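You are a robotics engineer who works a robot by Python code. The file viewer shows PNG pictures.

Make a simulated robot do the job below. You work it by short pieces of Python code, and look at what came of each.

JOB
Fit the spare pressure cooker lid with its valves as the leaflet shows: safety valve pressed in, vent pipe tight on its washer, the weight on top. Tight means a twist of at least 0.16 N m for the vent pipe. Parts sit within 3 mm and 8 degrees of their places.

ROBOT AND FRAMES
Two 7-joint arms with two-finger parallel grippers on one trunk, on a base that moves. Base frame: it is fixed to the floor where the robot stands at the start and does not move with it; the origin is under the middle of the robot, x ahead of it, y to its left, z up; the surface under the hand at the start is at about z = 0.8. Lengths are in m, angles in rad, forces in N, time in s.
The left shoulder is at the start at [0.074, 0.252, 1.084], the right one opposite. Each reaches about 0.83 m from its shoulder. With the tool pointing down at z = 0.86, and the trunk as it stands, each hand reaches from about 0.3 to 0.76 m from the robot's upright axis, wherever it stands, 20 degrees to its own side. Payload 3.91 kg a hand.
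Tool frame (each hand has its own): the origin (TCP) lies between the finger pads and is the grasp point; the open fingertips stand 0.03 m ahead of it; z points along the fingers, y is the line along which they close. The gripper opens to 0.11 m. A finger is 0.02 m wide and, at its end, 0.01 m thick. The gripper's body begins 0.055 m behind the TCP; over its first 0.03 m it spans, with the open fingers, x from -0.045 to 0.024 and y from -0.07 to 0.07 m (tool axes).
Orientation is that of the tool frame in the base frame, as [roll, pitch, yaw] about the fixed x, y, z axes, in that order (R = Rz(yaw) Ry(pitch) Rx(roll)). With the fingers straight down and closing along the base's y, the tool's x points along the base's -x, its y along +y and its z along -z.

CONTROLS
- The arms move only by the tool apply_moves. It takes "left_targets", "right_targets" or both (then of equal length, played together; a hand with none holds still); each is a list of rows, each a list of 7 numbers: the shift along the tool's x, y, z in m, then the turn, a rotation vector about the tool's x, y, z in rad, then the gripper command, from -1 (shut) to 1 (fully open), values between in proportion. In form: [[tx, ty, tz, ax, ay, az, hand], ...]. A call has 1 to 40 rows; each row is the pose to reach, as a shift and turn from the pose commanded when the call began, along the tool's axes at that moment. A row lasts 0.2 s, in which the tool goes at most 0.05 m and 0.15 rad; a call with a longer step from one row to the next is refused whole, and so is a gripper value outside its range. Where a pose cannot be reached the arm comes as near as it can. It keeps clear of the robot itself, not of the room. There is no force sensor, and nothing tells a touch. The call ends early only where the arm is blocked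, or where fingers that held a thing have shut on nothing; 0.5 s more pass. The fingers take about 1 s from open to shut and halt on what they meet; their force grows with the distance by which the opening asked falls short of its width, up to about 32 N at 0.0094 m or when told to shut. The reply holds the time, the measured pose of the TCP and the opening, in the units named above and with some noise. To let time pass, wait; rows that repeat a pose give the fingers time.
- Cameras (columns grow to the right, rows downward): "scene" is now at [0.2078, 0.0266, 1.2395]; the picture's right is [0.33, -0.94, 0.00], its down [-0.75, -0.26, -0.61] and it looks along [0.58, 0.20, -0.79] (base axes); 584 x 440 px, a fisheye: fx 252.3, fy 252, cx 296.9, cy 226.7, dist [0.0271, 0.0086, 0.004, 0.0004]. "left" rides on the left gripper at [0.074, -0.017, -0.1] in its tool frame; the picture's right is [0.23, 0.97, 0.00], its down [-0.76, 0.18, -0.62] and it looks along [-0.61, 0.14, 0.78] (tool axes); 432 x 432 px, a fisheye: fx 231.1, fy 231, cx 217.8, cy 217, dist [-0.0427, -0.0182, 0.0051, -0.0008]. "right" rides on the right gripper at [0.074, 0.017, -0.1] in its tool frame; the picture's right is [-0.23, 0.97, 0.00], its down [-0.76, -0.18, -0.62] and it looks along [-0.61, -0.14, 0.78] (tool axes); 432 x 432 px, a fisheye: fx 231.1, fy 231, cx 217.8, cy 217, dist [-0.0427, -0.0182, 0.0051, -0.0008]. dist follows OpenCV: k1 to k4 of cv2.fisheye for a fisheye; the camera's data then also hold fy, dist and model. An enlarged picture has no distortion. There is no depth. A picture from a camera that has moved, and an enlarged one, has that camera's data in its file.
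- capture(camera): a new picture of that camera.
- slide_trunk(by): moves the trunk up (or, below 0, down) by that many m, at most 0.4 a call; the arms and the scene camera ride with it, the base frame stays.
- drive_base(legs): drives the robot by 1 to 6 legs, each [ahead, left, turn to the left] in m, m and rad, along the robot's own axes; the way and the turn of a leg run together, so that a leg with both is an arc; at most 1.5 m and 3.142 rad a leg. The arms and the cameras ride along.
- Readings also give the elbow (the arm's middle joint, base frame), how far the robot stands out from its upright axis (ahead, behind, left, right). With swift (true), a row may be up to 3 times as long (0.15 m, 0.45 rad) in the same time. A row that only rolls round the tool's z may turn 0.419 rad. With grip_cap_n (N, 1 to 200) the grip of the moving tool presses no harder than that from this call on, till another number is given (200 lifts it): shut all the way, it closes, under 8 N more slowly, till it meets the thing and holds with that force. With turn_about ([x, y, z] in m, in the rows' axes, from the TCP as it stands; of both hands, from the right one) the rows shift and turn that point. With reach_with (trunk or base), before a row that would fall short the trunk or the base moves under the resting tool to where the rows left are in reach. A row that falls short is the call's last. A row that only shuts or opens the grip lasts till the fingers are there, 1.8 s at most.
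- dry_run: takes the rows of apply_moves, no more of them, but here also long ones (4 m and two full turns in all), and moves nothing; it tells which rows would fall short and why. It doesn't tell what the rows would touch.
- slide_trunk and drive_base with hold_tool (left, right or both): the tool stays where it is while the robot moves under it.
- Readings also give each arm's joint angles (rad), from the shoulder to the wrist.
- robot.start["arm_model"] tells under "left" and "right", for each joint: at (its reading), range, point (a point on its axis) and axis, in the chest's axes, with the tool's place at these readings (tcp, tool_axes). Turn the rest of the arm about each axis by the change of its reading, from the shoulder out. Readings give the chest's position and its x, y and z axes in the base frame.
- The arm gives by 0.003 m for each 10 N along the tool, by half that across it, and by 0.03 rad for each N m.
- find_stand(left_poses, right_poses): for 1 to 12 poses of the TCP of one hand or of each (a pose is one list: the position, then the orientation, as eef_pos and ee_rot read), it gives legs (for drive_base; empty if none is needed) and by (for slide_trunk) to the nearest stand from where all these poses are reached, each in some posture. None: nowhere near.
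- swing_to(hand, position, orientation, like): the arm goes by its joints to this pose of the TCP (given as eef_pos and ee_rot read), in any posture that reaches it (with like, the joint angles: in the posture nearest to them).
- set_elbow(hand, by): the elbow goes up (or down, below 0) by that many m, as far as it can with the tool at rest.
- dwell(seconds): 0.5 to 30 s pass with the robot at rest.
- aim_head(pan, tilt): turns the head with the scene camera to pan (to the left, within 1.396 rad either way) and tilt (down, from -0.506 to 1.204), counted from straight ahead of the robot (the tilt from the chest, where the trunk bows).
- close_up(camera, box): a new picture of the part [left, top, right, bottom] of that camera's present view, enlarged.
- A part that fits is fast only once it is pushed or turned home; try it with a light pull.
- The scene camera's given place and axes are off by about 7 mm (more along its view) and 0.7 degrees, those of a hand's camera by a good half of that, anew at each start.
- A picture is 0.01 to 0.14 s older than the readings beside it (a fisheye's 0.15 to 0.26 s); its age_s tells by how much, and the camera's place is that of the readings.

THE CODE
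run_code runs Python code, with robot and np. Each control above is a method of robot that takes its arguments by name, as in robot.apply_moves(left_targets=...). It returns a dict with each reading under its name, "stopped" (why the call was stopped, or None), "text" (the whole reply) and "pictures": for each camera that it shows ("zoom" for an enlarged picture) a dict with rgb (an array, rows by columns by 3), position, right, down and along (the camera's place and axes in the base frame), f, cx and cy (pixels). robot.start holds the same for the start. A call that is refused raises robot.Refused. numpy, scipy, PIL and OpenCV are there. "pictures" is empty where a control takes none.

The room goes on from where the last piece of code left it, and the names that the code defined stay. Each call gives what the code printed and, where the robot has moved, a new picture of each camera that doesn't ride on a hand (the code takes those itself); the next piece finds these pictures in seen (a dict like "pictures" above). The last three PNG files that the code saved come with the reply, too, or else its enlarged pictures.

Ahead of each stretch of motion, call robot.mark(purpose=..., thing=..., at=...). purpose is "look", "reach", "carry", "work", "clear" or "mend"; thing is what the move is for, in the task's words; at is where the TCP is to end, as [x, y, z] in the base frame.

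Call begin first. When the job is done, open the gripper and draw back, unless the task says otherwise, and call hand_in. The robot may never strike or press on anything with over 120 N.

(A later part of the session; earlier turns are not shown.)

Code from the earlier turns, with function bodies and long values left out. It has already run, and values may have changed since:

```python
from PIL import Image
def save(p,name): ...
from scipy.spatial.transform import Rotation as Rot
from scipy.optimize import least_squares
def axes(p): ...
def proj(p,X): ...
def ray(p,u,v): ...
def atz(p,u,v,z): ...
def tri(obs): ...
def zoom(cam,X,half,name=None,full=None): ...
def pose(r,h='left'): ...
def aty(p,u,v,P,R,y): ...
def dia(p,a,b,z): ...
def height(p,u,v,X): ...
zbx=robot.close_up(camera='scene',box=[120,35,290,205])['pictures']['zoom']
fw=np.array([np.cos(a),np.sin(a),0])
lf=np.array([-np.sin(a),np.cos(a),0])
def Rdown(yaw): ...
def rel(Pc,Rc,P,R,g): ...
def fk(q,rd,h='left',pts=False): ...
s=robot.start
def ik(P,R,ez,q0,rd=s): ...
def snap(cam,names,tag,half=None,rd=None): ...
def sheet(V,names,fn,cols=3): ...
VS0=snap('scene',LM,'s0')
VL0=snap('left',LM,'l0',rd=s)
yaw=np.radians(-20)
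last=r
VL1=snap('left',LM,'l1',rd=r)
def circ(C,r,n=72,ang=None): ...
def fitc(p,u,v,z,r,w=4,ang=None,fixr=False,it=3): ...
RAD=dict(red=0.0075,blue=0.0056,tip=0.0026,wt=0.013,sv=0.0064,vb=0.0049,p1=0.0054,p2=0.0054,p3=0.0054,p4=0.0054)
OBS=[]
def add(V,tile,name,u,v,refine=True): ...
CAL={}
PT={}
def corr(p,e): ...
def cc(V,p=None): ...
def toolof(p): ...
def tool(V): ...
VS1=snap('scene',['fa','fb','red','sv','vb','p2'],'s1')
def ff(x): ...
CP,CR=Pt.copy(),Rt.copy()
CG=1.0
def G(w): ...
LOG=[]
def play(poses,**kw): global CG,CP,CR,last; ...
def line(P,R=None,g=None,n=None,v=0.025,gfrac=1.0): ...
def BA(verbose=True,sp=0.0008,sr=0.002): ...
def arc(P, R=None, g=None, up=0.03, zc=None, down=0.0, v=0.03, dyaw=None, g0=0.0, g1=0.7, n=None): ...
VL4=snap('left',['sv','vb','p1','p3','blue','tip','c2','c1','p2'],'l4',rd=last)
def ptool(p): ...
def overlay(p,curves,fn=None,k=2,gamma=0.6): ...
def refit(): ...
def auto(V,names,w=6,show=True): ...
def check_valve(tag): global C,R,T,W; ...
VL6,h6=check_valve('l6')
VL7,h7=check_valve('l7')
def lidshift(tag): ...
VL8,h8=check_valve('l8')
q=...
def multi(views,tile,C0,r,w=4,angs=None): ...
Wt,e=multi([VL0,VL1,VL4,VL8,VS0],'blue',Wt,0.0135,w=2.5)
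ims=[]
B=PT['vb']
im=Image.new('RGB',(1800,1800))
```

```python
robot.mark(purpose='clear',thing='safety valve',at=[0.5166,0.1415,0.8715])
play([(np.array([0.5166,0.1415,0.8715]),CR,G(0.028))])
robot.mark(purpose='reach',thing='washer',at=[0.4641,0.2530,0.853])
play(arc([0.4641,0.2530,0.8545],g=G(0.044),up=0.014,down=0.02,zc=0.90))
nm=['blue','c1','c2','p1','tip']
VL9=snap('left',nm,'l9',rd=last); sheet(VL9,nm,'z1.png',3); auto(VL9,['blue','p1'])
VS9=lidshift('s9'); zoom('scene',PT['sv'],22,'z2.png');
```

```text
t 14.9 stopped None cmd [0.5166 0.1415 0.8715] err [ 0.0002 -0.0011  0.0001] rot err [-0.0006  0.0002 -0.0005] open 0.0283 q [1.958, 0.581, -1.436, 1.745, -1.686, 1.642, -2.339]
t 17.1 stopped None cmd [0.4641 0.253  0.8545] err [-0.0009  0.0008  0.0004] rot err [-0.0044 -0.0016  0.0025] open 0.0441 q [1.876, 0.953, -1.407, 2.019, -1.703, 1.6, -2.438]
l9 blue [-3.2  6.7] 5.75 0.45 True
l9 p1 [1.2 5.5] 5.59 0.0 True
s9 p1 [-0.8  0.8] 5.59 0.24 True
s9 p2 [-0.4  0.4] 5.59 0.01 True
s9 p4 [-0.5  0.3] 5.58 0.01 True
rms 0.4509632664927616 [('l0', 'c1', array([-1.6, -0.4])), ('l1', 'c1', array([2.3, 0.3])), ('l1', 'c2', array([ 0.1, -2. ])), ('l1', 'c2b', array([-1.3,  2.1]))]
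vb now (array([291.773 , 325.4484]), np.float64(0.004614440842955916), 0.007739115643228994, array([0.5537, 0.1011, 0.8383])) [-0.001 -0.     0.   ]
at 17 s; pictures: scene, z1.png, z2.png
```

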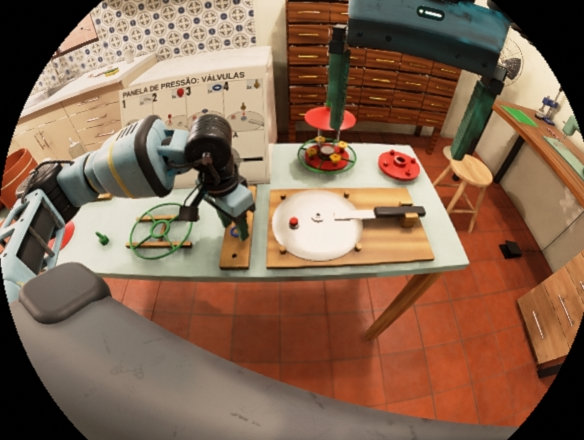

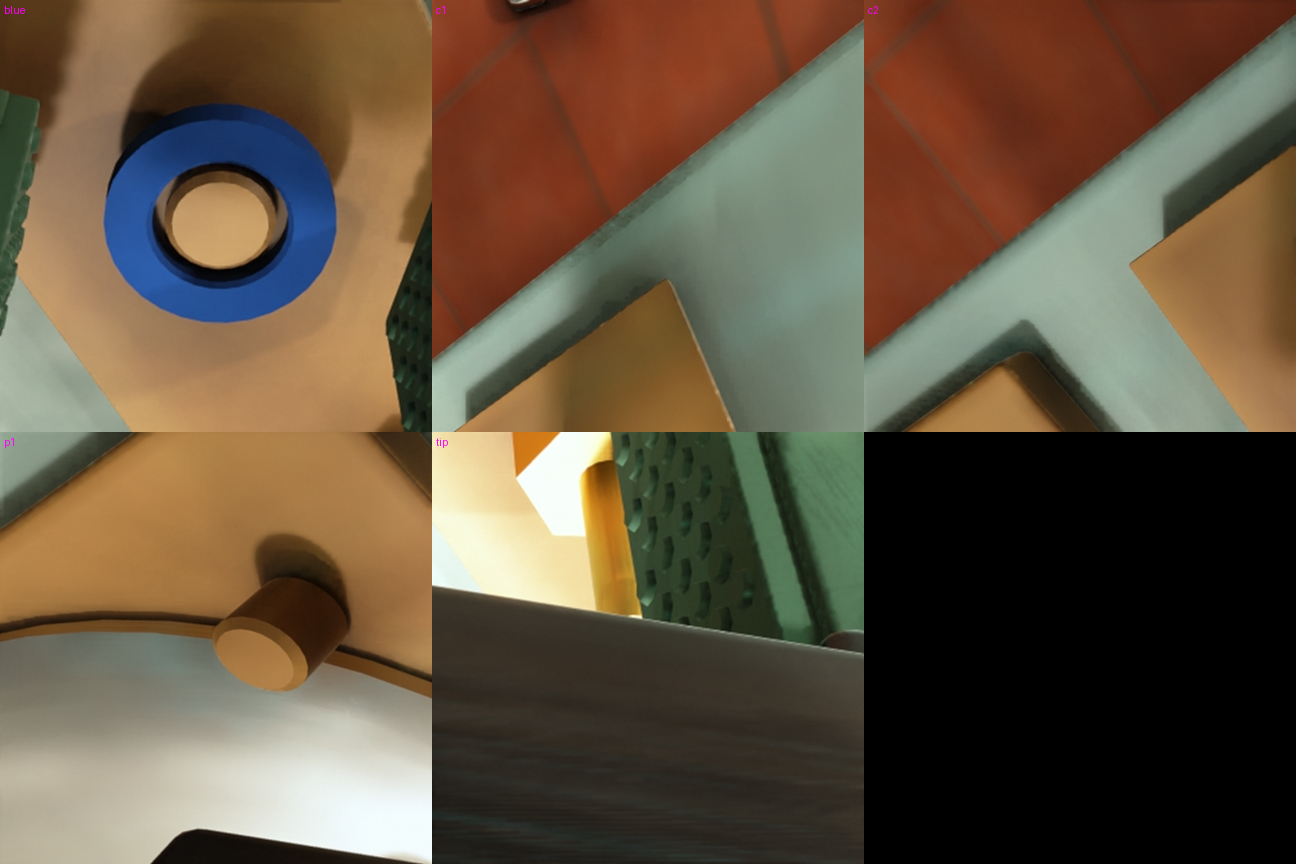

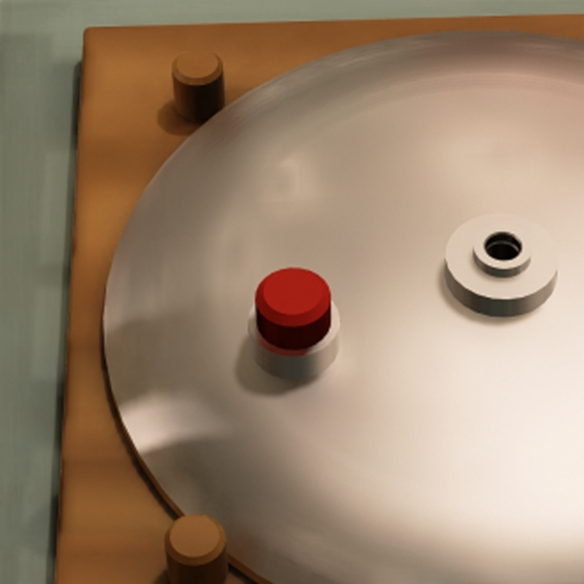

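```python
add(VL9,'c1','c1',667,280); add(VL9,'c2','c2',1128.5,264.5); BA(False)
T,R=tool(VL9); wT=R.T@(PT['blue']-T); print('T',T,T-CP,Rot.from_matrix(R@CR.T).as_rotvec(),'washer in tool',wT)
q=ptool(VL9['z']['blue']); print(fitc(q,*proj(q,wT),wT[2],0.0135,w=3))
print(fk(last['left_joint angles'],last)[0]-CP)
for cp,cr,r in LOG: print(fk(r['left_joint angles'],s)[0]-cp, r['chest position'])
```

```text
rms 0.45883703195881087 [('l0', 'c1', array([-1.5, -0.3])), ('l1', 'c1', array([2.4, 0.5])), ('l1', 'c2', array([-0.2, -2. ])), ('l1', 'c2b', array([-1.4,  2.1]))]
T [0.4637 0.2545 0.8569] [-0.0004  0.0015  0.0024] [-0.0007 -0.0022  0.0025] washer in tool [-0.0007 -0.0003  0.0297]
(array([219.7742, 226.3493]), np.float64(0.013508174208946285), 0.2616233142381046, array([-0.0007, -0.0003,  0.0297]))
[-0.0006  0.0005  0.0018]
[ 0.0004  0.0014 -0.0021] [0.0561, -0.0002, 1.095]
[-0.0004  0.0008 -0.0014] [0.0561, -0.0002, 1.095]
[-0.0009  0.0016  0.0021] [0.0562, 0.0004, 1.0939]
[-0.0009  0.0016  0.0007] [0.0562, 0.0004, 1.0939]
[0.0004 0.0016 0.005 ] [0.0559, 0.0001, 1.0951]
[0.0003 0.0011 0.0087] [0.0558, 0.0, 1.0951]
[-0.0008  0.0009 -0.0006] [0.0561, 0.0002, 1.0955]
[0.0001 0.0011 0.0011] [0.0558, 0.0002, 1.0956]
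[-0.0009  0.0012  0.0008] [0.0559, 0.0002, 1.0956]
at 17 s; pictures: none, as the robot has not moved
```

```python
Pg=np.array([0.4645,0.2528,0.8519])
play([(Pg,CR,G(0.036)),(Pg,CR,-1)],grip_cap_n=14)
nm=['blue','c1','c2','p1']
VL10=snap('left',nm,'l10',rd=last); sheet(VL10,nm,'z1.png',2); auto(VL10,['blue','p1']); BA(False)
T,R=tool(VL10); wT=R.T@(PT['blue']-T); print('T',T,T-CP,Rot.from_matrix(R@CR.T).as_rotvec(),'washer in tool',wT)
q=ptool(VL10['z']['blue']); print(fitc(q,*proj(q,wT),wT[2],0.0135,w=3))
```

```text
t 18.6 stopped None cmd [0.4645 0.2528 0.8519] err [-0.0005  0.0017  0.0003] rot err [-0.0044 -0.0016  0.0025] open 0.0264 q [1.871, 0.953, -1.408, 2.018, -1.71, 1.595, -2.438]
l10 blue [2.6 0.4] 5.62 0.01 True
l10 p1 [0.  1.2] 5.6 0.01 True
rms 0.4539608446867648 [('l0', 'c1', array([-1.5, -0.3])), ('l1', 'c1', array([2.4, 0.5])), ('l1', 'c2', array([-0.1, -2. ])), ('l1', 'c2b', array([-1.3,  2.1]))]
T [0.4638 0.2545 0.853 ] [-0.0007  0.0017  0.0011] [-0.0011 -0.0028  0.0015] washer in tool [-0.0006 -0.0003  0.0258]
(array([224.3071, 218.6683]), np.float64(0.013513457117026435), 0.2662981285817408, array([-0.0008, -0.0001,  0.0258]))
at 19 s; pictures: scene, z1.png
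```

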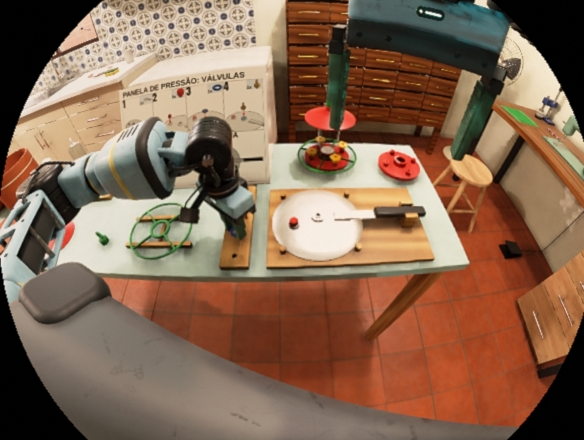

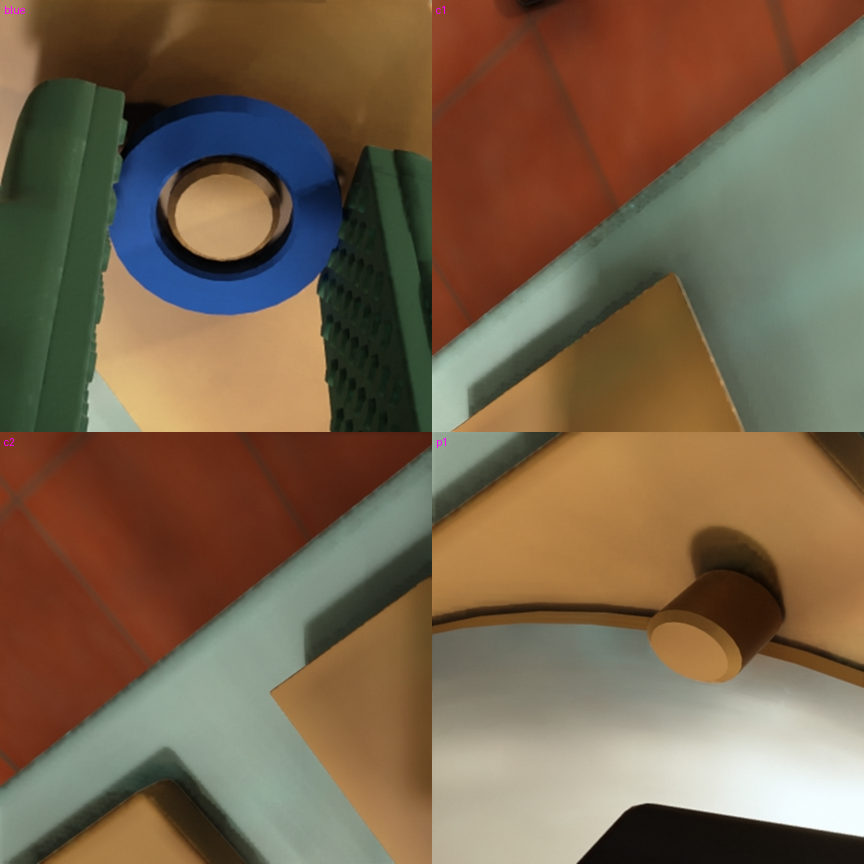

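```python
robot.mark(purpose='carry',thing='washer',at=[0.5535,0.1003,0.865])
path=arc([0.5537,0.1003,0.8708],up=0.018,down=0.018,zc=0.912); print(np.array([p[0] for p in path]))
play(path)
def look_vb(tag,nm=('p1','p2','p3','p4','blue','tip'),w=36,zc=0.033):
    global T,R
    V=snap('left',list(nm)+['vb'],tag,rd=last); auto(V,nm); BA(False)
    T,R=tool(V); print('T',T,T-CP,Rot.from_matrix(R@CR.T).as_rotvec(),'vb in tool',R.T@(PT['vb']-T))
    return V,zoom('left',T+R@[0,0,zc],w,None,V['full'])
VL11,h11=look_vb('l11',('p1','p2','p3','p4'))
sheet(VL11,['p1','p2','p3','p4'],'z3.png',4)
q=ptool(h11); res=fitc(q,*proj(q,wT),wT[2],0.0135,w=3); print(res); C=res[3]; print('washer',T+R@C,PT['vb'])
B=R.T@(PT['vb']-T)
overlay(q,[circ(C,0.0135,36),circ(B,0.0046,24),circ(B+[0,0,0.003],0.014,36)],'z1.png')
zoom('scene',PT['vb'],22,'z2.png');
```

```text
[[0.4645 0.2528 0.8564]
 [0.4645 0.2528 0.8689]
 [0.4689 0.2452 0.8847]
 [0.4797 0.2268 0.8947]
 [0.4929 0.2043 0.9006]
 [0.5072 0.1799 0.9036]
 [0.5215 0.1553 0.9043]
 [0.535  0.1322 0.9028]
 [0.5468 0.1122 0.8986]
 [0.5537 0.1003 0.8878]
 [0.5537 0.1003 0.8753]
 [0.5537 0.1003 0.8708]]
t 21.5 stopped None cmd [0.5537 0.1003 0.8708] err [-0.001  -0.0002  0.0007] rot err [-0.0035 -0.0019 -0.0005] open 0.0264 q [1.963, 0.419, -1.433, 1.532, -1.709, 1.641, -2.391]
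l11 p1 [-6.3 -3. ] 5.58 0.0 True
l11 p2 [-8.4 -3.1] 5.6 0.05 True
l11 p3 [-9.2 -4.2] 5.57 0.01 True
l11 p4 [ 2.2 10.7] 5.61 0.89 False
rms 0.44936547546772604 [('l0', 'c1', array([-1.5, -0.3])), ('l1', 'c1', array([2.4, 0.5])), ('l1', 'c2', array([-0.1, -2. ])), ('l1', 'c2b', array([-1.3,  2.1]))]
T [0.5531 0.101  0.872 ] [-0.0006  0.0007  0.0012] [-0.0029 -0.002   0.0016] vb in tool [-0.0015  0.0006  0.0338]
(array([208.9029, 251.4902]), np.float64(0.013471034876395343), 0.2618342194755391, array([-0.0007, -0.0001,  0.0258]))
washer [0.5538 0.1006 0.8462] [0.5547 0.101  0.8382]
at 21 s; pictures: scene, z3.png, z1.png, z2.png
```

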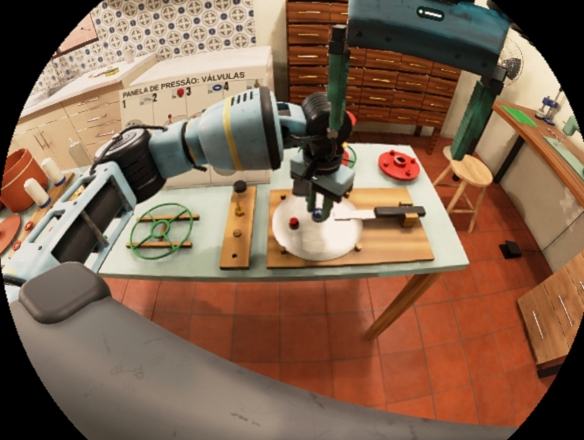

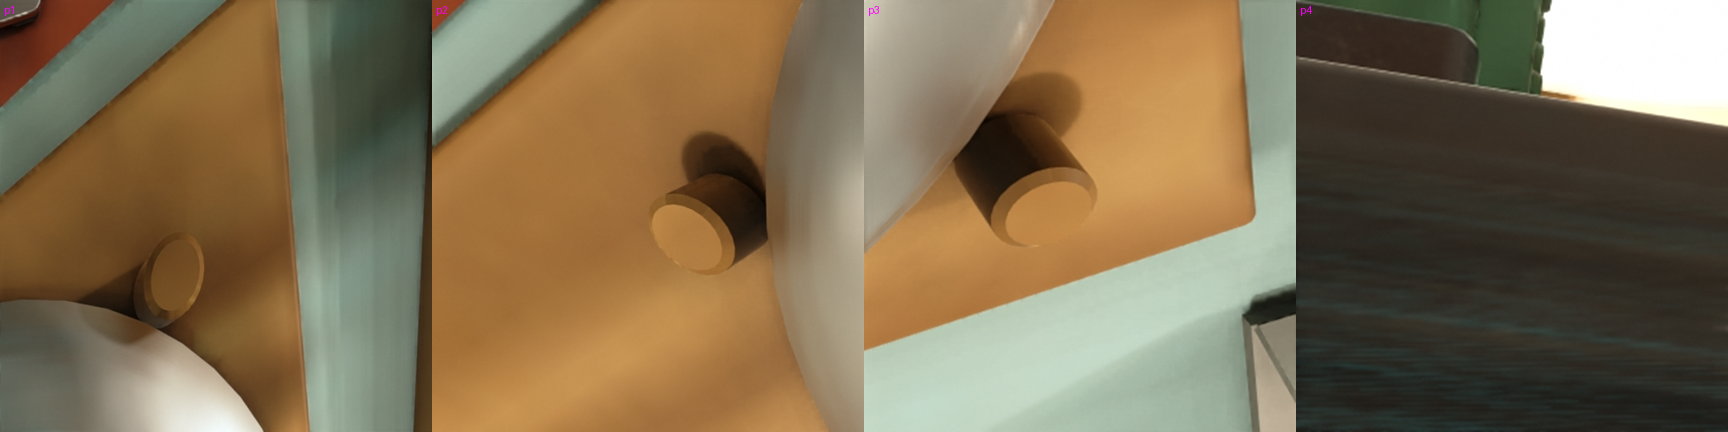

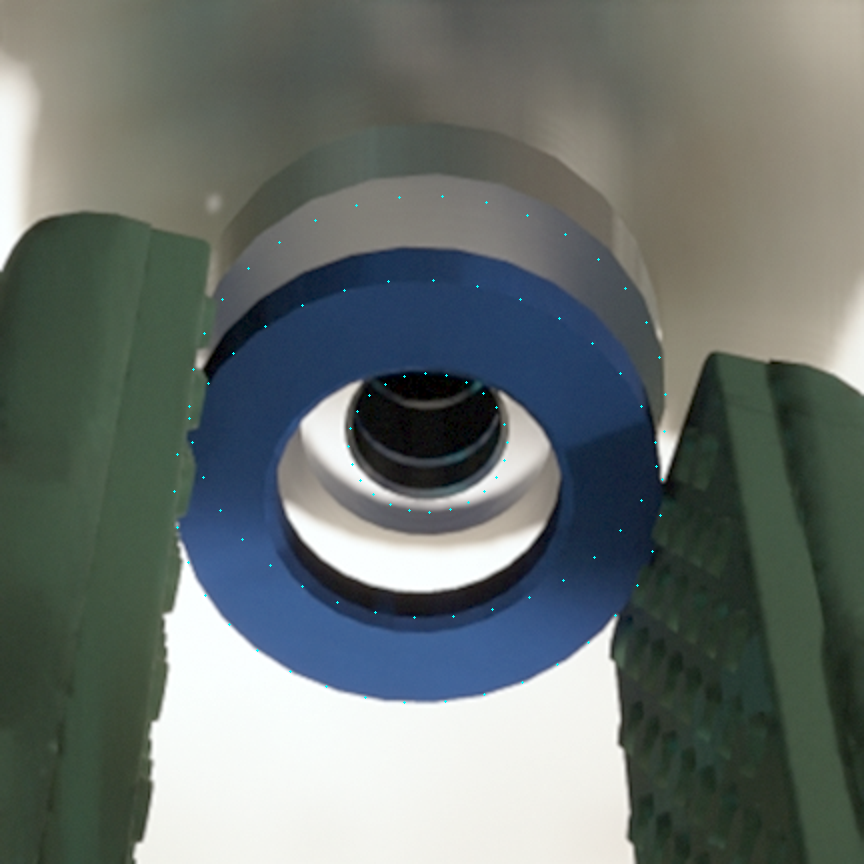

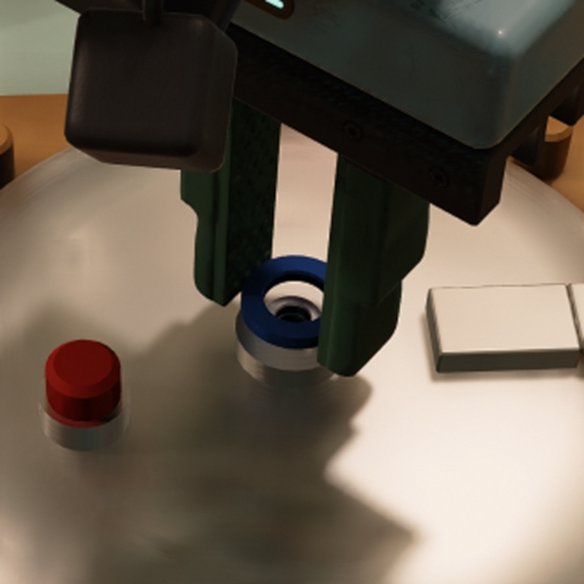

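```python
q=cc(VL11,h11); B0=np.array([0.5537,0.1011,PT['vb'][2]])
r1=fitc(q,*proj(q,B0-[0,0,0.003]),B0[2]-0.003,0.014,w=5,ang=np.radians(np.linspace(100,235,60)),it=4); print(r1)
r2=fitc(q,*proj(q,B0),B0[2],0.0046,w=4,ang=np.radians(np.linspace(-110,100,60)),it=4); print(r2)
print('washer',T+R@C)
VS11=snap('scene',['vb','p1','p2'],'s11'); auto(VS11,['p1','p2']); BA(False)
qs=cc(VS11,VS11['z']['vb']); T,R=tool(VL11); W=T+R@C
r3=fitc(qs,*proj(qs,W),W[2],0.0135,w=3,ang=np.radians(np.linspace(0,200,60)),it=4); print(r3,W)
r4=fitc(qs,*proj(qs,B0-[0,0,0.003]),B0[2]-0.003,0.014,w=3,ang=np.radians(np.linspace(110,210,60)),it=4,fixr=True); print(r4)
```

```text
(array([212.8728, 198.6892]), np.float64(0.013898857186420555), 0.24625135306643617, array([0.5533, 0.1011, 0.8352]))
(array([212.9372, 213.7036]), np.float64(0.004750252409730776), 0.002353815816140699, array([0.5536, 0.101 , 0.8382]))
washer [0.5538 0.1006 0.8462]
s11 p1 [0.5 9.4] 5.66 0.52 False
s11 p2 [0.6 0.3] 5.6 0.01 True
rms 0.4473730458946316 [('l0', 'c1', array([-1.5, -0.3])), ('l1', 'c1', array([2.4, 0.5])), ('l1', 'c2', array([-0.1, -2. ])), ('l1', 'c2b', array([-1.3,  2.1]))]
(array([296.2056, 295.9886]), np.float64(0.013452099666763018), 0.2770878919224826, array([0.5538, 0.1005, 0.8462])) [0.5538 0.1006 0.8462]
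(array([291.5771, 326.3835]), 0.014, 0.01237110124289345, array([0.5533, 0.1009, 0.8352]))
at 21 s; pictures: 254_zoom.png, 255_zoom.png, 256_zoom.png
```

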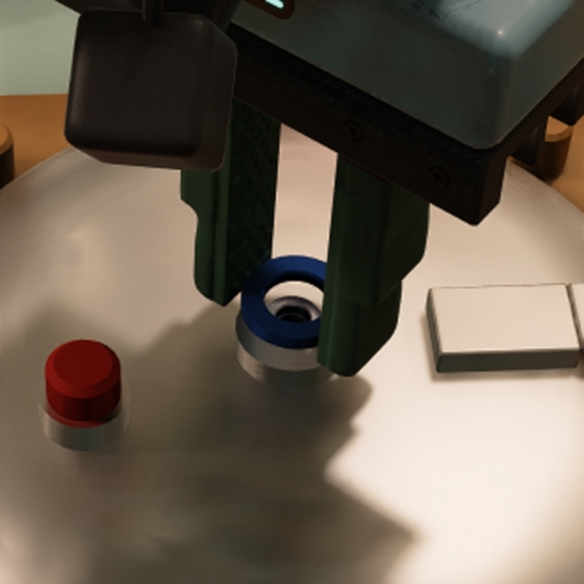

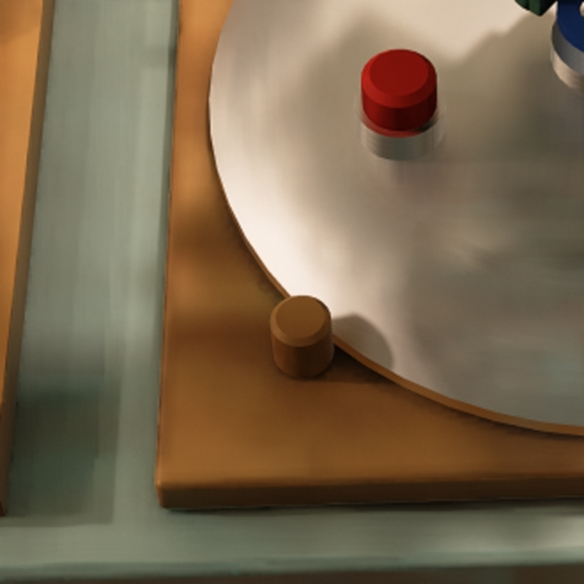

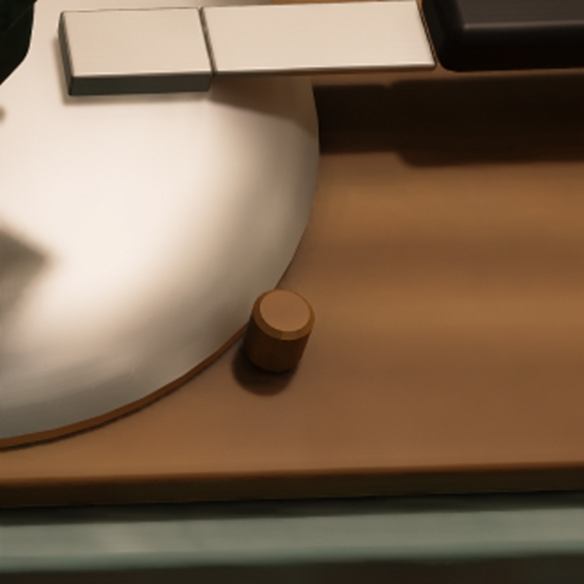

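```python
play([(np.array([0.5534,0.1007,z]),CR,-1) for z in (0.8685,0.8658,0.8641)])
VL12,h12=look_vb('l12',('p1','p2','p3'))
q=ptool(h12); res=fitc(q,*proj(q,wT),wT[2],0.0135,w=3); print(res); C=res[3]; print('washer',T+R@C)
overlay(q,[circ(C,0.0135,36)],'z1.png')
zoom('scene',PT['vb'],22,'z2.png');
```

```text
t 22.3 stopped None cmd [0.5534 0.1007 0.8641] err [-0.0013  0.0015  0.0009] rot err [-0.0041 -0.0038 -0.0005] open 0.0264 q [1.953, 0.424, -1.438, 1.536, -1.717, 1.63, -2.393]
l12 p1 [ 4.6 -0.6] 5.58 0.01 True
l12 p2 [ 8.1 -1.1] 5.6 0.14 True
l12 p3 [ 9.4 -1.8] 5.58 0.18 True
rms 0.44211283092576203 [('l0', 'c1', array([-1.5, -0.3])), ('l1', 'c1', array([2.3, 0.5])), ('l1', 'c2', array([-0.1, -2. ])), ('l1', 'c2b', array([-1.3,  2.1]))]
T [0.5525 0.1018 0.8657] [-0.0009  0.0011  0.0016] [-0.003  -0.0036  0.0013] vb in tool [-0.002   0.0002  0.0274]
(array([227.0019, 251.4824]), np.float64(0.013475856270110682), 0.29104661178827873, array([-0.0008, -0.0001,  0.0258]))
washer [0.5533 0.1013 0.8399]
at 22 s; pictures: scene, z1.png, z2.png
```

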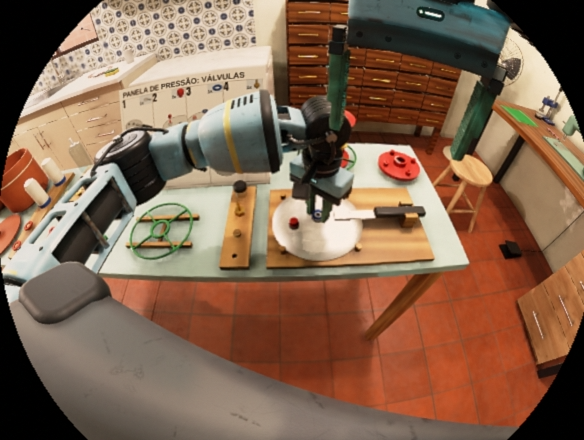

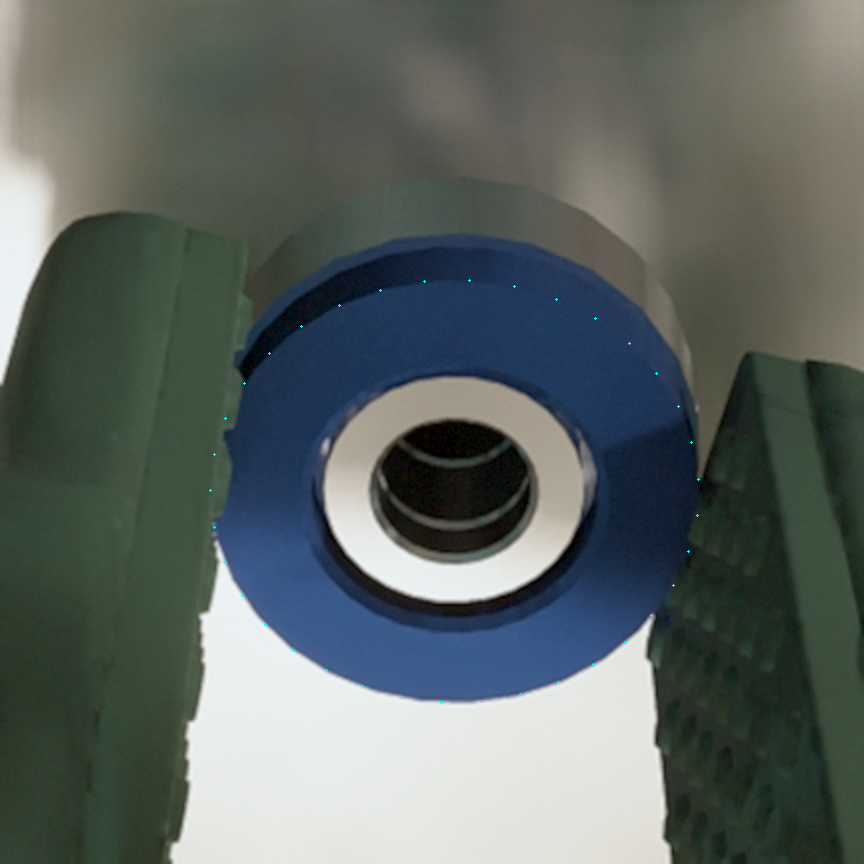

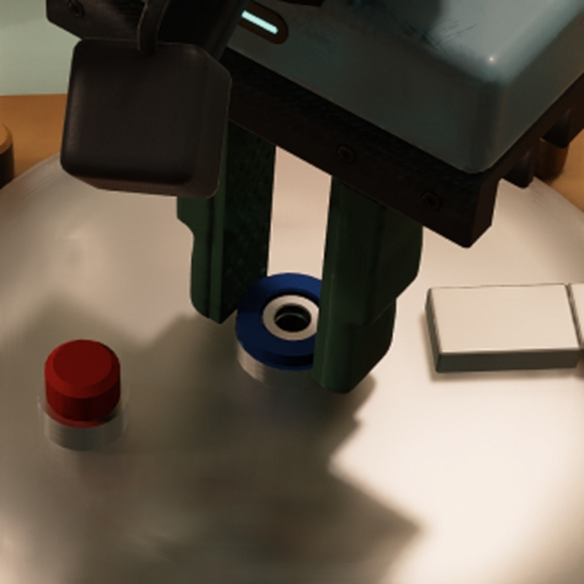

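```python
q1=cc(VL1,VL1['z']['tip']); q4=cc(VL4,VL4['z']['tip']); tp=PT['tip']
obs=[(q1,u-864-.5,v-.5) for u,v in [(1042,134),(1116,136),(1142,187),(995,183),(1022,231)]]+[(q4,u-864-.5,v-432-.5) for u,v in [(958,569),(1018,572),(901,620),(907,672)]]
def hexpts(c,r,a): t=a+np.arange(6)*np.pi/3; return np.array(c)+r*np.stack([np.cos(t),np.sin(t),0*t],1)
def fh(x):
    H=hexpts(x[:3],x[3],x[4]); out=[]
    for q,u,v in obs:
        d=proj(q,H)-[u,v]; out+=list(d[np.argmin(np.linalg.norm(d,axis=1))])
    return out
o=least_squares(fh,[tp[0],tp[1],0.828,0.0125,np.radians(20)],x_scale=[1e-3]*4+[.1]); HX=o.x; print(HX,np.degrees(HX[4]),np.round(o.fun,1),tp)
qb=corr(zbx,CAL['scene']); b=atz(qb,256,535,0.812)
for uv in ((230,411),(199,268)):
    o_,d=ray(qb,*uv); X=o_+d*((b-o_)@lf)/(d@lf); print(X,(X-b)@fw,(X-PT['wt'])@fw)
print((b-PT['wt'])@fw)
```

```text
[0.52   0.2753 0.8271 0.0125 0.3691] 21.14508006552408 [-0.7 -0.3  0.9  0.6 -0.1  0.4 -0.6 -1.  -0.1 -0.5 -0.9  0.2  0.2 -0.3  0.9  1.3  0.4 -0.3] [0.5202 0.2753 0.852 ]
[0.6055 0.5761 0.9219] 0.07374701199323141 0.12359923986094035
[0.673  0.602  1.0329] 0.14610551884264394 0.19595774671035288
0.04985222786770894
at 22 s; pictures: none, as the robot has not moved
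```

```python
YV=np.radians(261.1)
Pv=np.array([0.5203,0.2742,0.8505])
path=arc(Pv,R=Rdown(YV),g=G(0.044),up=0.014,down=0.04,zc=0.925,dyaw=YV-yaw)
print(len(path)); print(np.array([np.r_[p[0],np.degrees(np.arctan2(p[1][1,1],p[1][0,1]))-90] for p in path]))
print(robot.dry_run(left_targets=[[float(x) for x in rel(CP,CR,*p)] for p in path])['text'])
```

```text
26
[[   0.5534    0.1007    0.8663  -20.    ]
 [   0.5534    0.1007    0.8727  -20.    ]
 [   0.5534    0.1009    0.8807  -17.2398]
 [   0.553     0.1029    0.8868   -8.9624]
 [   0.5522    0.1071    0.8925    1.4693]
 [   0.551     0.1135    0.8976   13.6785]
 [   0.5494    0.1216    0.9021   27.3636]
 [   0.5476    0.1312    0.9059   42.2725]
 [   0.5455    0.1421    0.909    58.1812]
 [   0.5432    0.1539    0.9114   74.8807]
 [   0.5408    0.1665    0.9133 -267.8288]
 [   0.5384    0.1795    0.9144 -250.142 ]
 [   0.5358    0.1928    0.915  -232.2502]
 [   0.5333    0.206     0.9149 -214.3426]
 [   0.5308    0.2189    0.9141 -196.6076]
 [   0.5285    0.2313    0.9128 -179.2328]
 [   0.5263    0.2428    0.9107 -162.4074]
 [   0.5243    0.2533    0.9079 -146.3226]
 [   0.5226    0.2622    0.9044 -131.1779]
 [   0.5213    0.2692    0.8999 -117.1968]
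 [   0.5204    0.2735    0.8942 -104.6942]
 [   0.5203    0.2742    0.8829  -98.9   ]
 [   0.5203    0.2742    0.8693  -98.9   ]
 [   0.5203    0.2742    0.8591  -98.9   ]
 [   0.5203    0.2742    0.8527  -98.9   ]
 [   0.5203    0.2742    0.8505  -98.9   ]]
left hand would fall short: row 15, 16, 17, 18, 19, 20, 21, 22, 23, 24, 25, 26 (row 15: joint 7 at its end (1 is at the shoulder); short by 0.006 m and 2.566 rad; another posture of the arm reaches the last pose; with reach_with the robot looks for a place from which the rows are in reach)
at 22 s; pictures: scene
```

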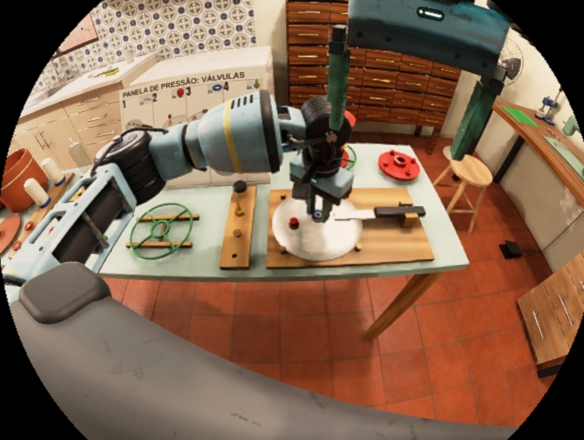

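```python
def mkrows(poses):
    rows=[]; prev=np.zeros(3)
    for P,R,g in poses:
        row=np.array(rel(CP,CR,P,R,g)); rv=row[3:6]; a=np.linalg.norm(rv)
        if a>1e-6:
            c=[rv/a*(a+2*np.pi*k) for k in (-1,0,1)]; rv=min(c,key=lambda x:np.linalg.norm(x-prev))
        row[3:6]=rv; prev=rv; rows.append([float(round(x,7)) for x in row])
    return rows
def play(poses,**kw):
    global CP,CR,CG,last
    r=robot.apply_moves(left_targets=mkrows(poses),**kw); last=r
    CP,CR,CG=np.array(poses[-1][0],float),poses[-1][1].copy(),poses[-1][2]
    P,R=pose(r)
    print('t',r['time'],'stopped',r['stopped'],'cmd',CP,'err',P-CP,'rot err',Rot.from_matrix(R@CR.T).as_rotvec(),'open',r['left_opening'],'q',r['left_joint angles'])
    if r['stopped']: print(r['text'])
    LOG.append((CP.copy(),CR.copy(),r)); return r
print(robot.dry_run(left_targets=mkrows(path))['text'])
print(robot.dry_run(left_targets=[[0,0,-0.008,0,0,-0.2*i,0] for i in range(1,26)])['text'])
```

```text
every row is in reach
every row is in reach
at 22 s; pictures: scene
```

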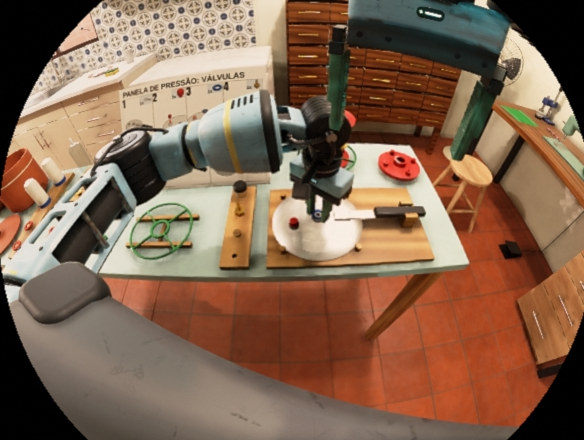

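```python
robot.mark(purpose='clear',thing='washer',at=[float(x) for x in CP])
play([(CP.copy(),CR,G(0.036))])
robot.mark(purpose='reach',thing='vent pipe',at=[0.5203,0.2742,0.848])
path=arc(Pv,R=Rdown(YV),g=G(0.040),up=0.014,down=0.04,zc=0.925,dyaw=YV-yaw,n=22)
try:
    play(path)
    nm=['blue','wt','p3','p1','c1','c2','c3','vb']
    VL13=snap('left',nm,'l13',rd=last); sheet(VL13,nm,'z1.png',3); save(VL13['full'],'z3.png')
    T,R=tool(VL13); h13=zoom('left',T+R@[0,0,0.02],55,'z2.png',VL13['full'])
except robot.Refused as e: print(e)
```

```text
t 22.9 stopped None cmd [0.5534 0.1007 0.8641] err [-0.0014  0.0013 -0.0007] rot err [ 0.0056 -0.001   0.0005] open 0.0359 q [1.955, 0.419, -1.442, 1.531, -1.719, 1.634, -2.391]
row 4 steps farther than a row can; nothing moved
at 23 s; pictures: scene
```

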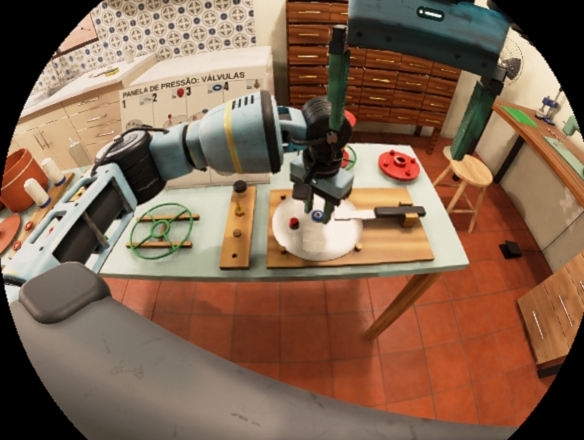

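```python
def arcspin(P,dyaw,g,up,down,zc,nup=2,ndown=4):
    P=np.array(P,float); A=CP+[0,0,up]; B=P+[0,0,down]; A1=np.r_[A[:2],zc]; B1=np.r_[B[:2],zc]
    n=int(np.ceil(abs(dyaw)/0.1487))+1; w=np.ones(n); w[0]=w[-1]=0.5; fr=np.cumsum(w)/w.sum()
    out=[(CP+(A-CP)*(i/nup)**1.3,CR,CG) for i in range(1,nup+1)]
    for i in range(1,n+1):
        t=i/n; out.append(((1-t)**3*A+3*(1-t)**2*t*A1+3*(1-t)*t**2*B1+t**3*B,Rot.from_rotvec([0,0,dyaw*fr[i-1]]).as_matrix()@CR,g if i>2 else CG))
    Re=out[-1][1]
    for i in range(1,ndown+1):
        t=i/ndown; out.append((B+(P-B)*(0.25*np.sin(t*np.pi/2)+0.75*t*t*(3-2*t)),Re,g))
    return out
zoom('left',PT['vb'],36,'z0.png')
path=arcspin(Pv,YV-yaw,G(0.040),0.016,0.04,0.925); print(len(path))
d=robot.dry_run(left_targets=mkrows(path))['text']; print(d)
if d.startswith('every'):
    play(path)
    nm=['blue','wt','p3','p1','c1','c2','c3','vb']
    VL13=snap('left',nm,'l13',rd=last); sheet(VL13,nm,'z1.png',3)
    T,R=tool(VL13); h13=zoom('left',T+R@[0,0,0.02],55,'z2.png',VL13['full'])
    VS13=lidshift('s13'); save(VS13['z']['vb'],'z3.png')
```

```text
40
every row is in reach
t 31.4 stopped None cmd [0.5203 0.2742 0.8505] err [0.0001 0.0012 0.0003] rot err [-0.0019  0.0007 -0.0035] open 0.0402 q [1.784, 0.876, -1.26, 1.782, -1.759, 1.667, 2.278]
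s13 p1 [-0.4  0.5] 5.6 0.01 True
s13 p2 [-0.1  0.3] 5.58 0.01 True
s13 p4 [-0.2  0.1] 5.58 0.21 True
rms 0.43664801170965073 [('l0', 'c1', array([-1.5, -0.3])), ('l1', 'c1', array([2.3, 0.5])), ('l1', 'c2', array([-0.2, -2. ])), ('l1', 'c2b', array([-1.4,  2.1]))]
vb now (array([292.8618, 323.2322]), np.float64(0.004631725736254314), 0.011177469104958756, array([0.5535, 0.1009, 0.8383])) [-0.0011 -0.0003  0.    ]
at 31 s; pictures: scene, z1.png, z2.png, z3.png
```

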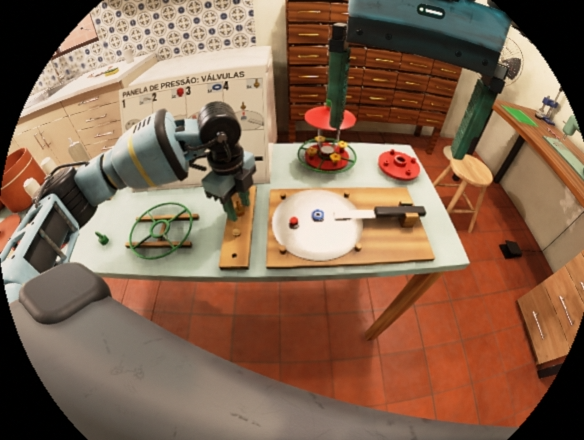

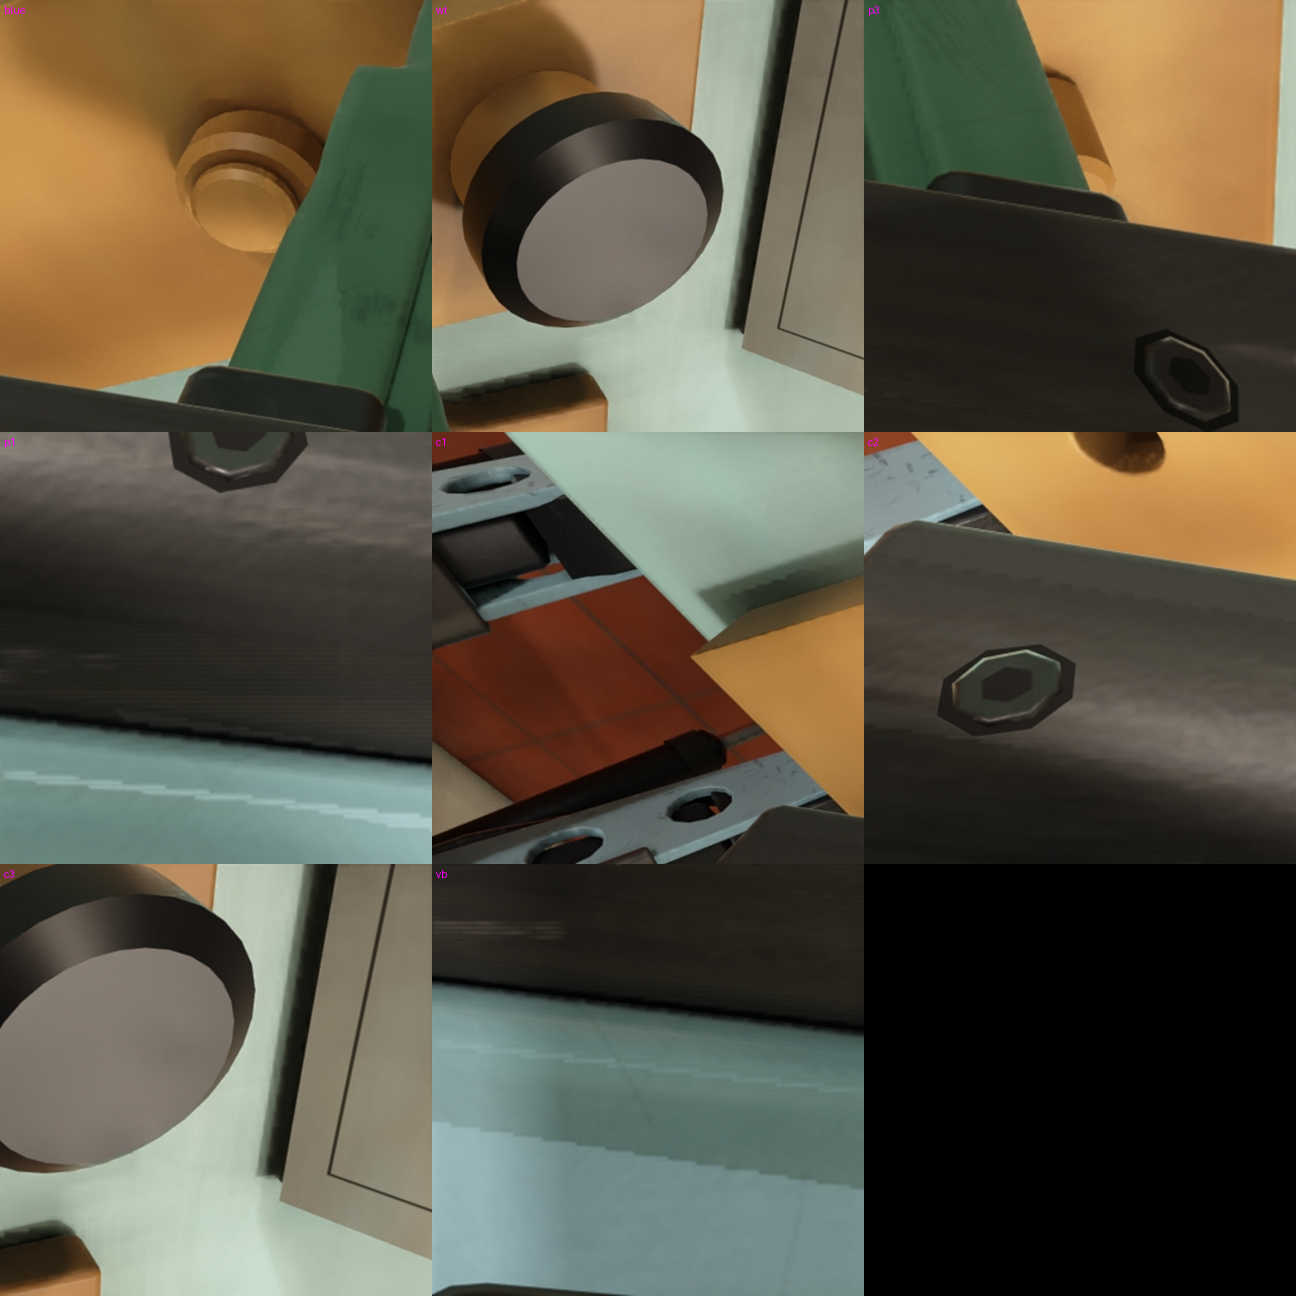

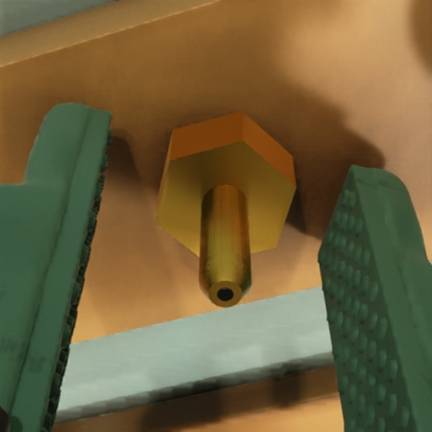

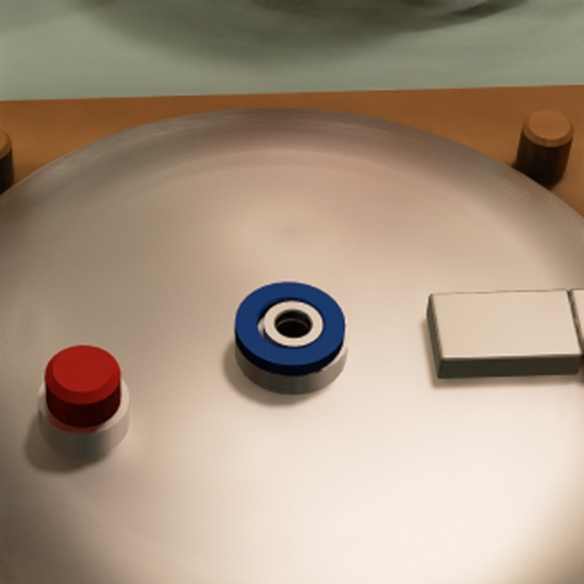

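```python
VL13['z']['tip']=h13
RAD['wt']=0.013
add(VL13,'tip','tip',225,294); auto(VL13,['wt']); add(VL13,'c1','c1',690,655.5); add(VL13,'c3','lc',328.5,1173.5)
BA()
T,R=tool(VL13); print('T',T,T-CP,Rot.from_matrix(R@CR.T).as_rotvec(),'tip in tool',R.T@(PT['tip']-T))
def fithex(q,pts,z,a0=0.0):
    def fh(x):
        H=hexpts([x[0],x[1],z],0.0126,x[2]); out=[]
        for u,v in pts:
            d=proj(q,H)-[u,v]; out+=list(d[np.argmin(np.linalg.norm(d,axis=1))])
        return out
    o=least_squares(fh,[0,0,a0],x_scale=[1e-3,1e-3,.1]); return o.x,o.fun.round(1)
print(fithex(ptool(h13),[(169,160),(244,141),(295,186),(277,247),(156,222)],(R.T@(HX[:3]-T))[2]))
```

```text
l13 tip [-0.2 -0.2] 2.47 0.13
l13 wt [ 0.7 -5.9] 13.0 0.65 True
scene [ 0.0003 -0.0037 -0.0032 -0.0046  0.0029 -0.0084] [0.0011 0.0011 0.0013 0.0019 0.0021 0.0015]
left [-0.0007  0.0007 -0.0004  0.0011 -0.0015  0.0042] [0.0002 0.0006 0.0009 0.0015 0.0015 0.0012]
right [ 0.0047  0.0004  0.0006 -0.0006  0.0007  0.0049] [0.0014 0.0014 0.0014 0.0028 0.0028 0.0025]
l0 [-0.0002  0.0006 -0.0007  0.0006  0.001   0.0007]
l1 [-0.0003  0.0002  0.0001  0.0001  0.0007  0.0073]
l10 [-0.0003 -0.0001  0.0003 -0.0001  0.0001 -0.0009]
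l11 [ 0.0013  0.0004  0.0002  0.0001 -0.0001 -0.0003]
l12 [-0.0008  0.0003 -0.0001 -0.0002  0.0017  0.0004]
l13 [-0.0003 -0.0001  0.0001 -0.001   0.0001 -0.0022]
l2 [ 0.0004  0.0004  0.0003  0.0006 -0.0005 -0.0009]
l3 [-0.0005  0.0005  0.0008  0.0006  0.0001  0.0002]
l4 [-0.0006 -0.0001  0.0001 -0.0008 -0.0007 -0.0001]
l5 [ 0.0014  0.0008 -0.      0.0008 -0.0005  0.0004]
l6 [-0.0001 -0.0003 -0.0003  0.0006 -0.     -0.0009]
l7 [-0.0001 -0.0011 -0.0001 -0.0003 -0.0019  0.0003]
l8 [-0.0004 -0.0012  0.     -0.0003  0.0008 -0.0004]
l9 [ 0.0003 -0.0006 -0.0008 -0.0005 -0.0001 -0.0007]
r0 [ 0.0003  0.      0.     -0.0001  0.0001  0.0007]
s0 [ 0.0001  0.0001 -0.0003 -0.0002  0.0001  0.    ]
s1 [-0.0001 -0.0001 -0.      0.0003 -0.     -0.0002]
s11 [-0.     -0.      0.     -0.0001  0.0002  0.    ]
s13 [ 0.0001 -0.0001  0.0002 -0.     -0.     -0.0001]
s4 [ 0.     -0.      0.     -0.0001 -0.0001  0.    ]
s5 [-0.     -0.      0.      0.0001 -0.      0.    ]
s7 [-0.0001  0.0001 -0.0001 -0.0001  0.0002 -0.    ]
s8 [-0.      0.     -0.     -0.0001  0.      0.    ]
s9 [ 0.0001 -0.      0.0002 -0.0001 -0.0001 -0.0002]
blue [0.4642 0.254  0.8272] [0.0004 0.0003 0.0011]
c1 [0.379  0.2534 0.8156] [0.0004 0.0003 0.0011]
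c1b [0.379  0.2536 0.7998] [0.0004 0.0003 0.0013]
c2 [0.4002 0.1977 0.8156] [0.0004 0.0003 0.0011]
c2b [0.4002 0.1979 0.8   ] [0.0004 0.0003 0.0011]
c3 [0.6142 0.2794 0.8156] [0.0007 0.0005 0.0011]
lc [0.6465 0.2649 0.8114] [0.0008 0.0004 0.0012]
p1 [0.456  0.1453 0.8279] [0.0004 0.0003 0.0011]
p2 [0.5106 0.0025 0.8278] [0.0005 0.0005 0.0011]
p3 [0.5987 0.1997 0.8278] [0.0005 0.0003 0.0011]
p4 [0.6532 0.0569 0.8279] [0.0007 0.0005 0.0011]
red [0.4132 0.2343 0.826 ] [0.0004 0.0003 0.0011]
sv [0.5175 0.1426 0.8368] [0.0004 0.0003 0.0011]
tip [0.5202 0.2753 0.8521] [0.0004 0.0003 0.0011]
vb [0.5547 0.1012 0.8381] [0.0007 0.0004 0.0013]
wt [0.5788 0.3015 0.8482] [0.0006 0.0004 0.0012]
finger [0.0099 0.0302 0.0009] [-1.3  0.6  1.   0.4 -0.3 -0.   0.7  0.5  0.8 -0.  -0.1 -1.  -0.4 -1.1]
rms 0.504201758873148 [('s0', 'wt', array([-0.3,  2.8])), ('l0', 'lc', array([-0.5,  1.6])), ('l1', 'c1', array([2.4, 0.3])), ('l1', 'c2', array([-0.2, -2.1])), ('l1', 'c2b', array([-1.4,  2.1]))]
T [0.5198 0.2749 0.8512] [-0.0005  0.0007  0.0007] [-0.0004  0.0002 -0.0042] tip in tool [ 0.0004  0.0003 -0.0009]
(array([ 0.0004,  0.0006, -0.0009]), array([ 0.4, -0.3, -0.9, -1.3,  1.7,  0.6, -0.6,  0.2, -0.7,  1.1]))
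at 31 s; pictures: none, as the robot has not moved
```

```python
OBS[:]=[o for o in OBS if not(o[0]['tag']=='s0' and o[2]=='wt')]
Pg=CP+CR@[0.0004,0.0004,0.0018]
play([(Pg,CR,G(0.032)),(Pg,CR,-1)],grip_cap_n=14)
VL14=snap('left',['wt','c1','c3'],'l14',rd=last); T,R=tool(VL14)
h14=zoom('left',T+R@[0,0,0.018],45,'z1.png',VL14['full']); VL14['z']['tip']=h14
auto(VL14,['wt','tip']); BA(False); T,R=tool(VL14); tipT=R.T@(PT['tip']-T); print('T',T,T-CP,'tip in tool',tipT)
q=ptool(h14); print(fitc(q,*proj(q,tipT),tipT[2],0.0025,w=3))
```

```text
t 32.6 stopped None cmd [0.5208 0.2745 0.8487] err [0.001  0.0009 0.0003] rot err [-0.0019  0.0007 -0.0035] open 0.0238 q [1.782, 0.874, -1.26, 1.778, -1.763, 1.663, 2.276]
l14 wt [-6.5 -1. ] 13.02 0.81 False
l14 tip [ 5.5 -4.3] 2.49 0.01 True
rms 0.455086607692891 [('l0', 'wt', array([ 0.6, -1.6])), ('l0', 'lc', array([-0.1,  1.7])), ('l1', 'c1', array([2.4, 0.4])), ('l1', 'c2', array([-0.2, -2. ])), ('l1', 'c2b', array([-1.4,  2.1]))]
T [0.5205 0.2758 0.8496] [-0.0002  0.0012  0.0009] tip in tool [-0.0005 -0.0001 -0.0023]
(array([221.1965, 310.4947]), np.float64(0.002493364057860065), 0.013142095551502234, array([-0.0005, -0.0001, -0.0023]))
at 33 s; pictures: scene, z1.png
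```

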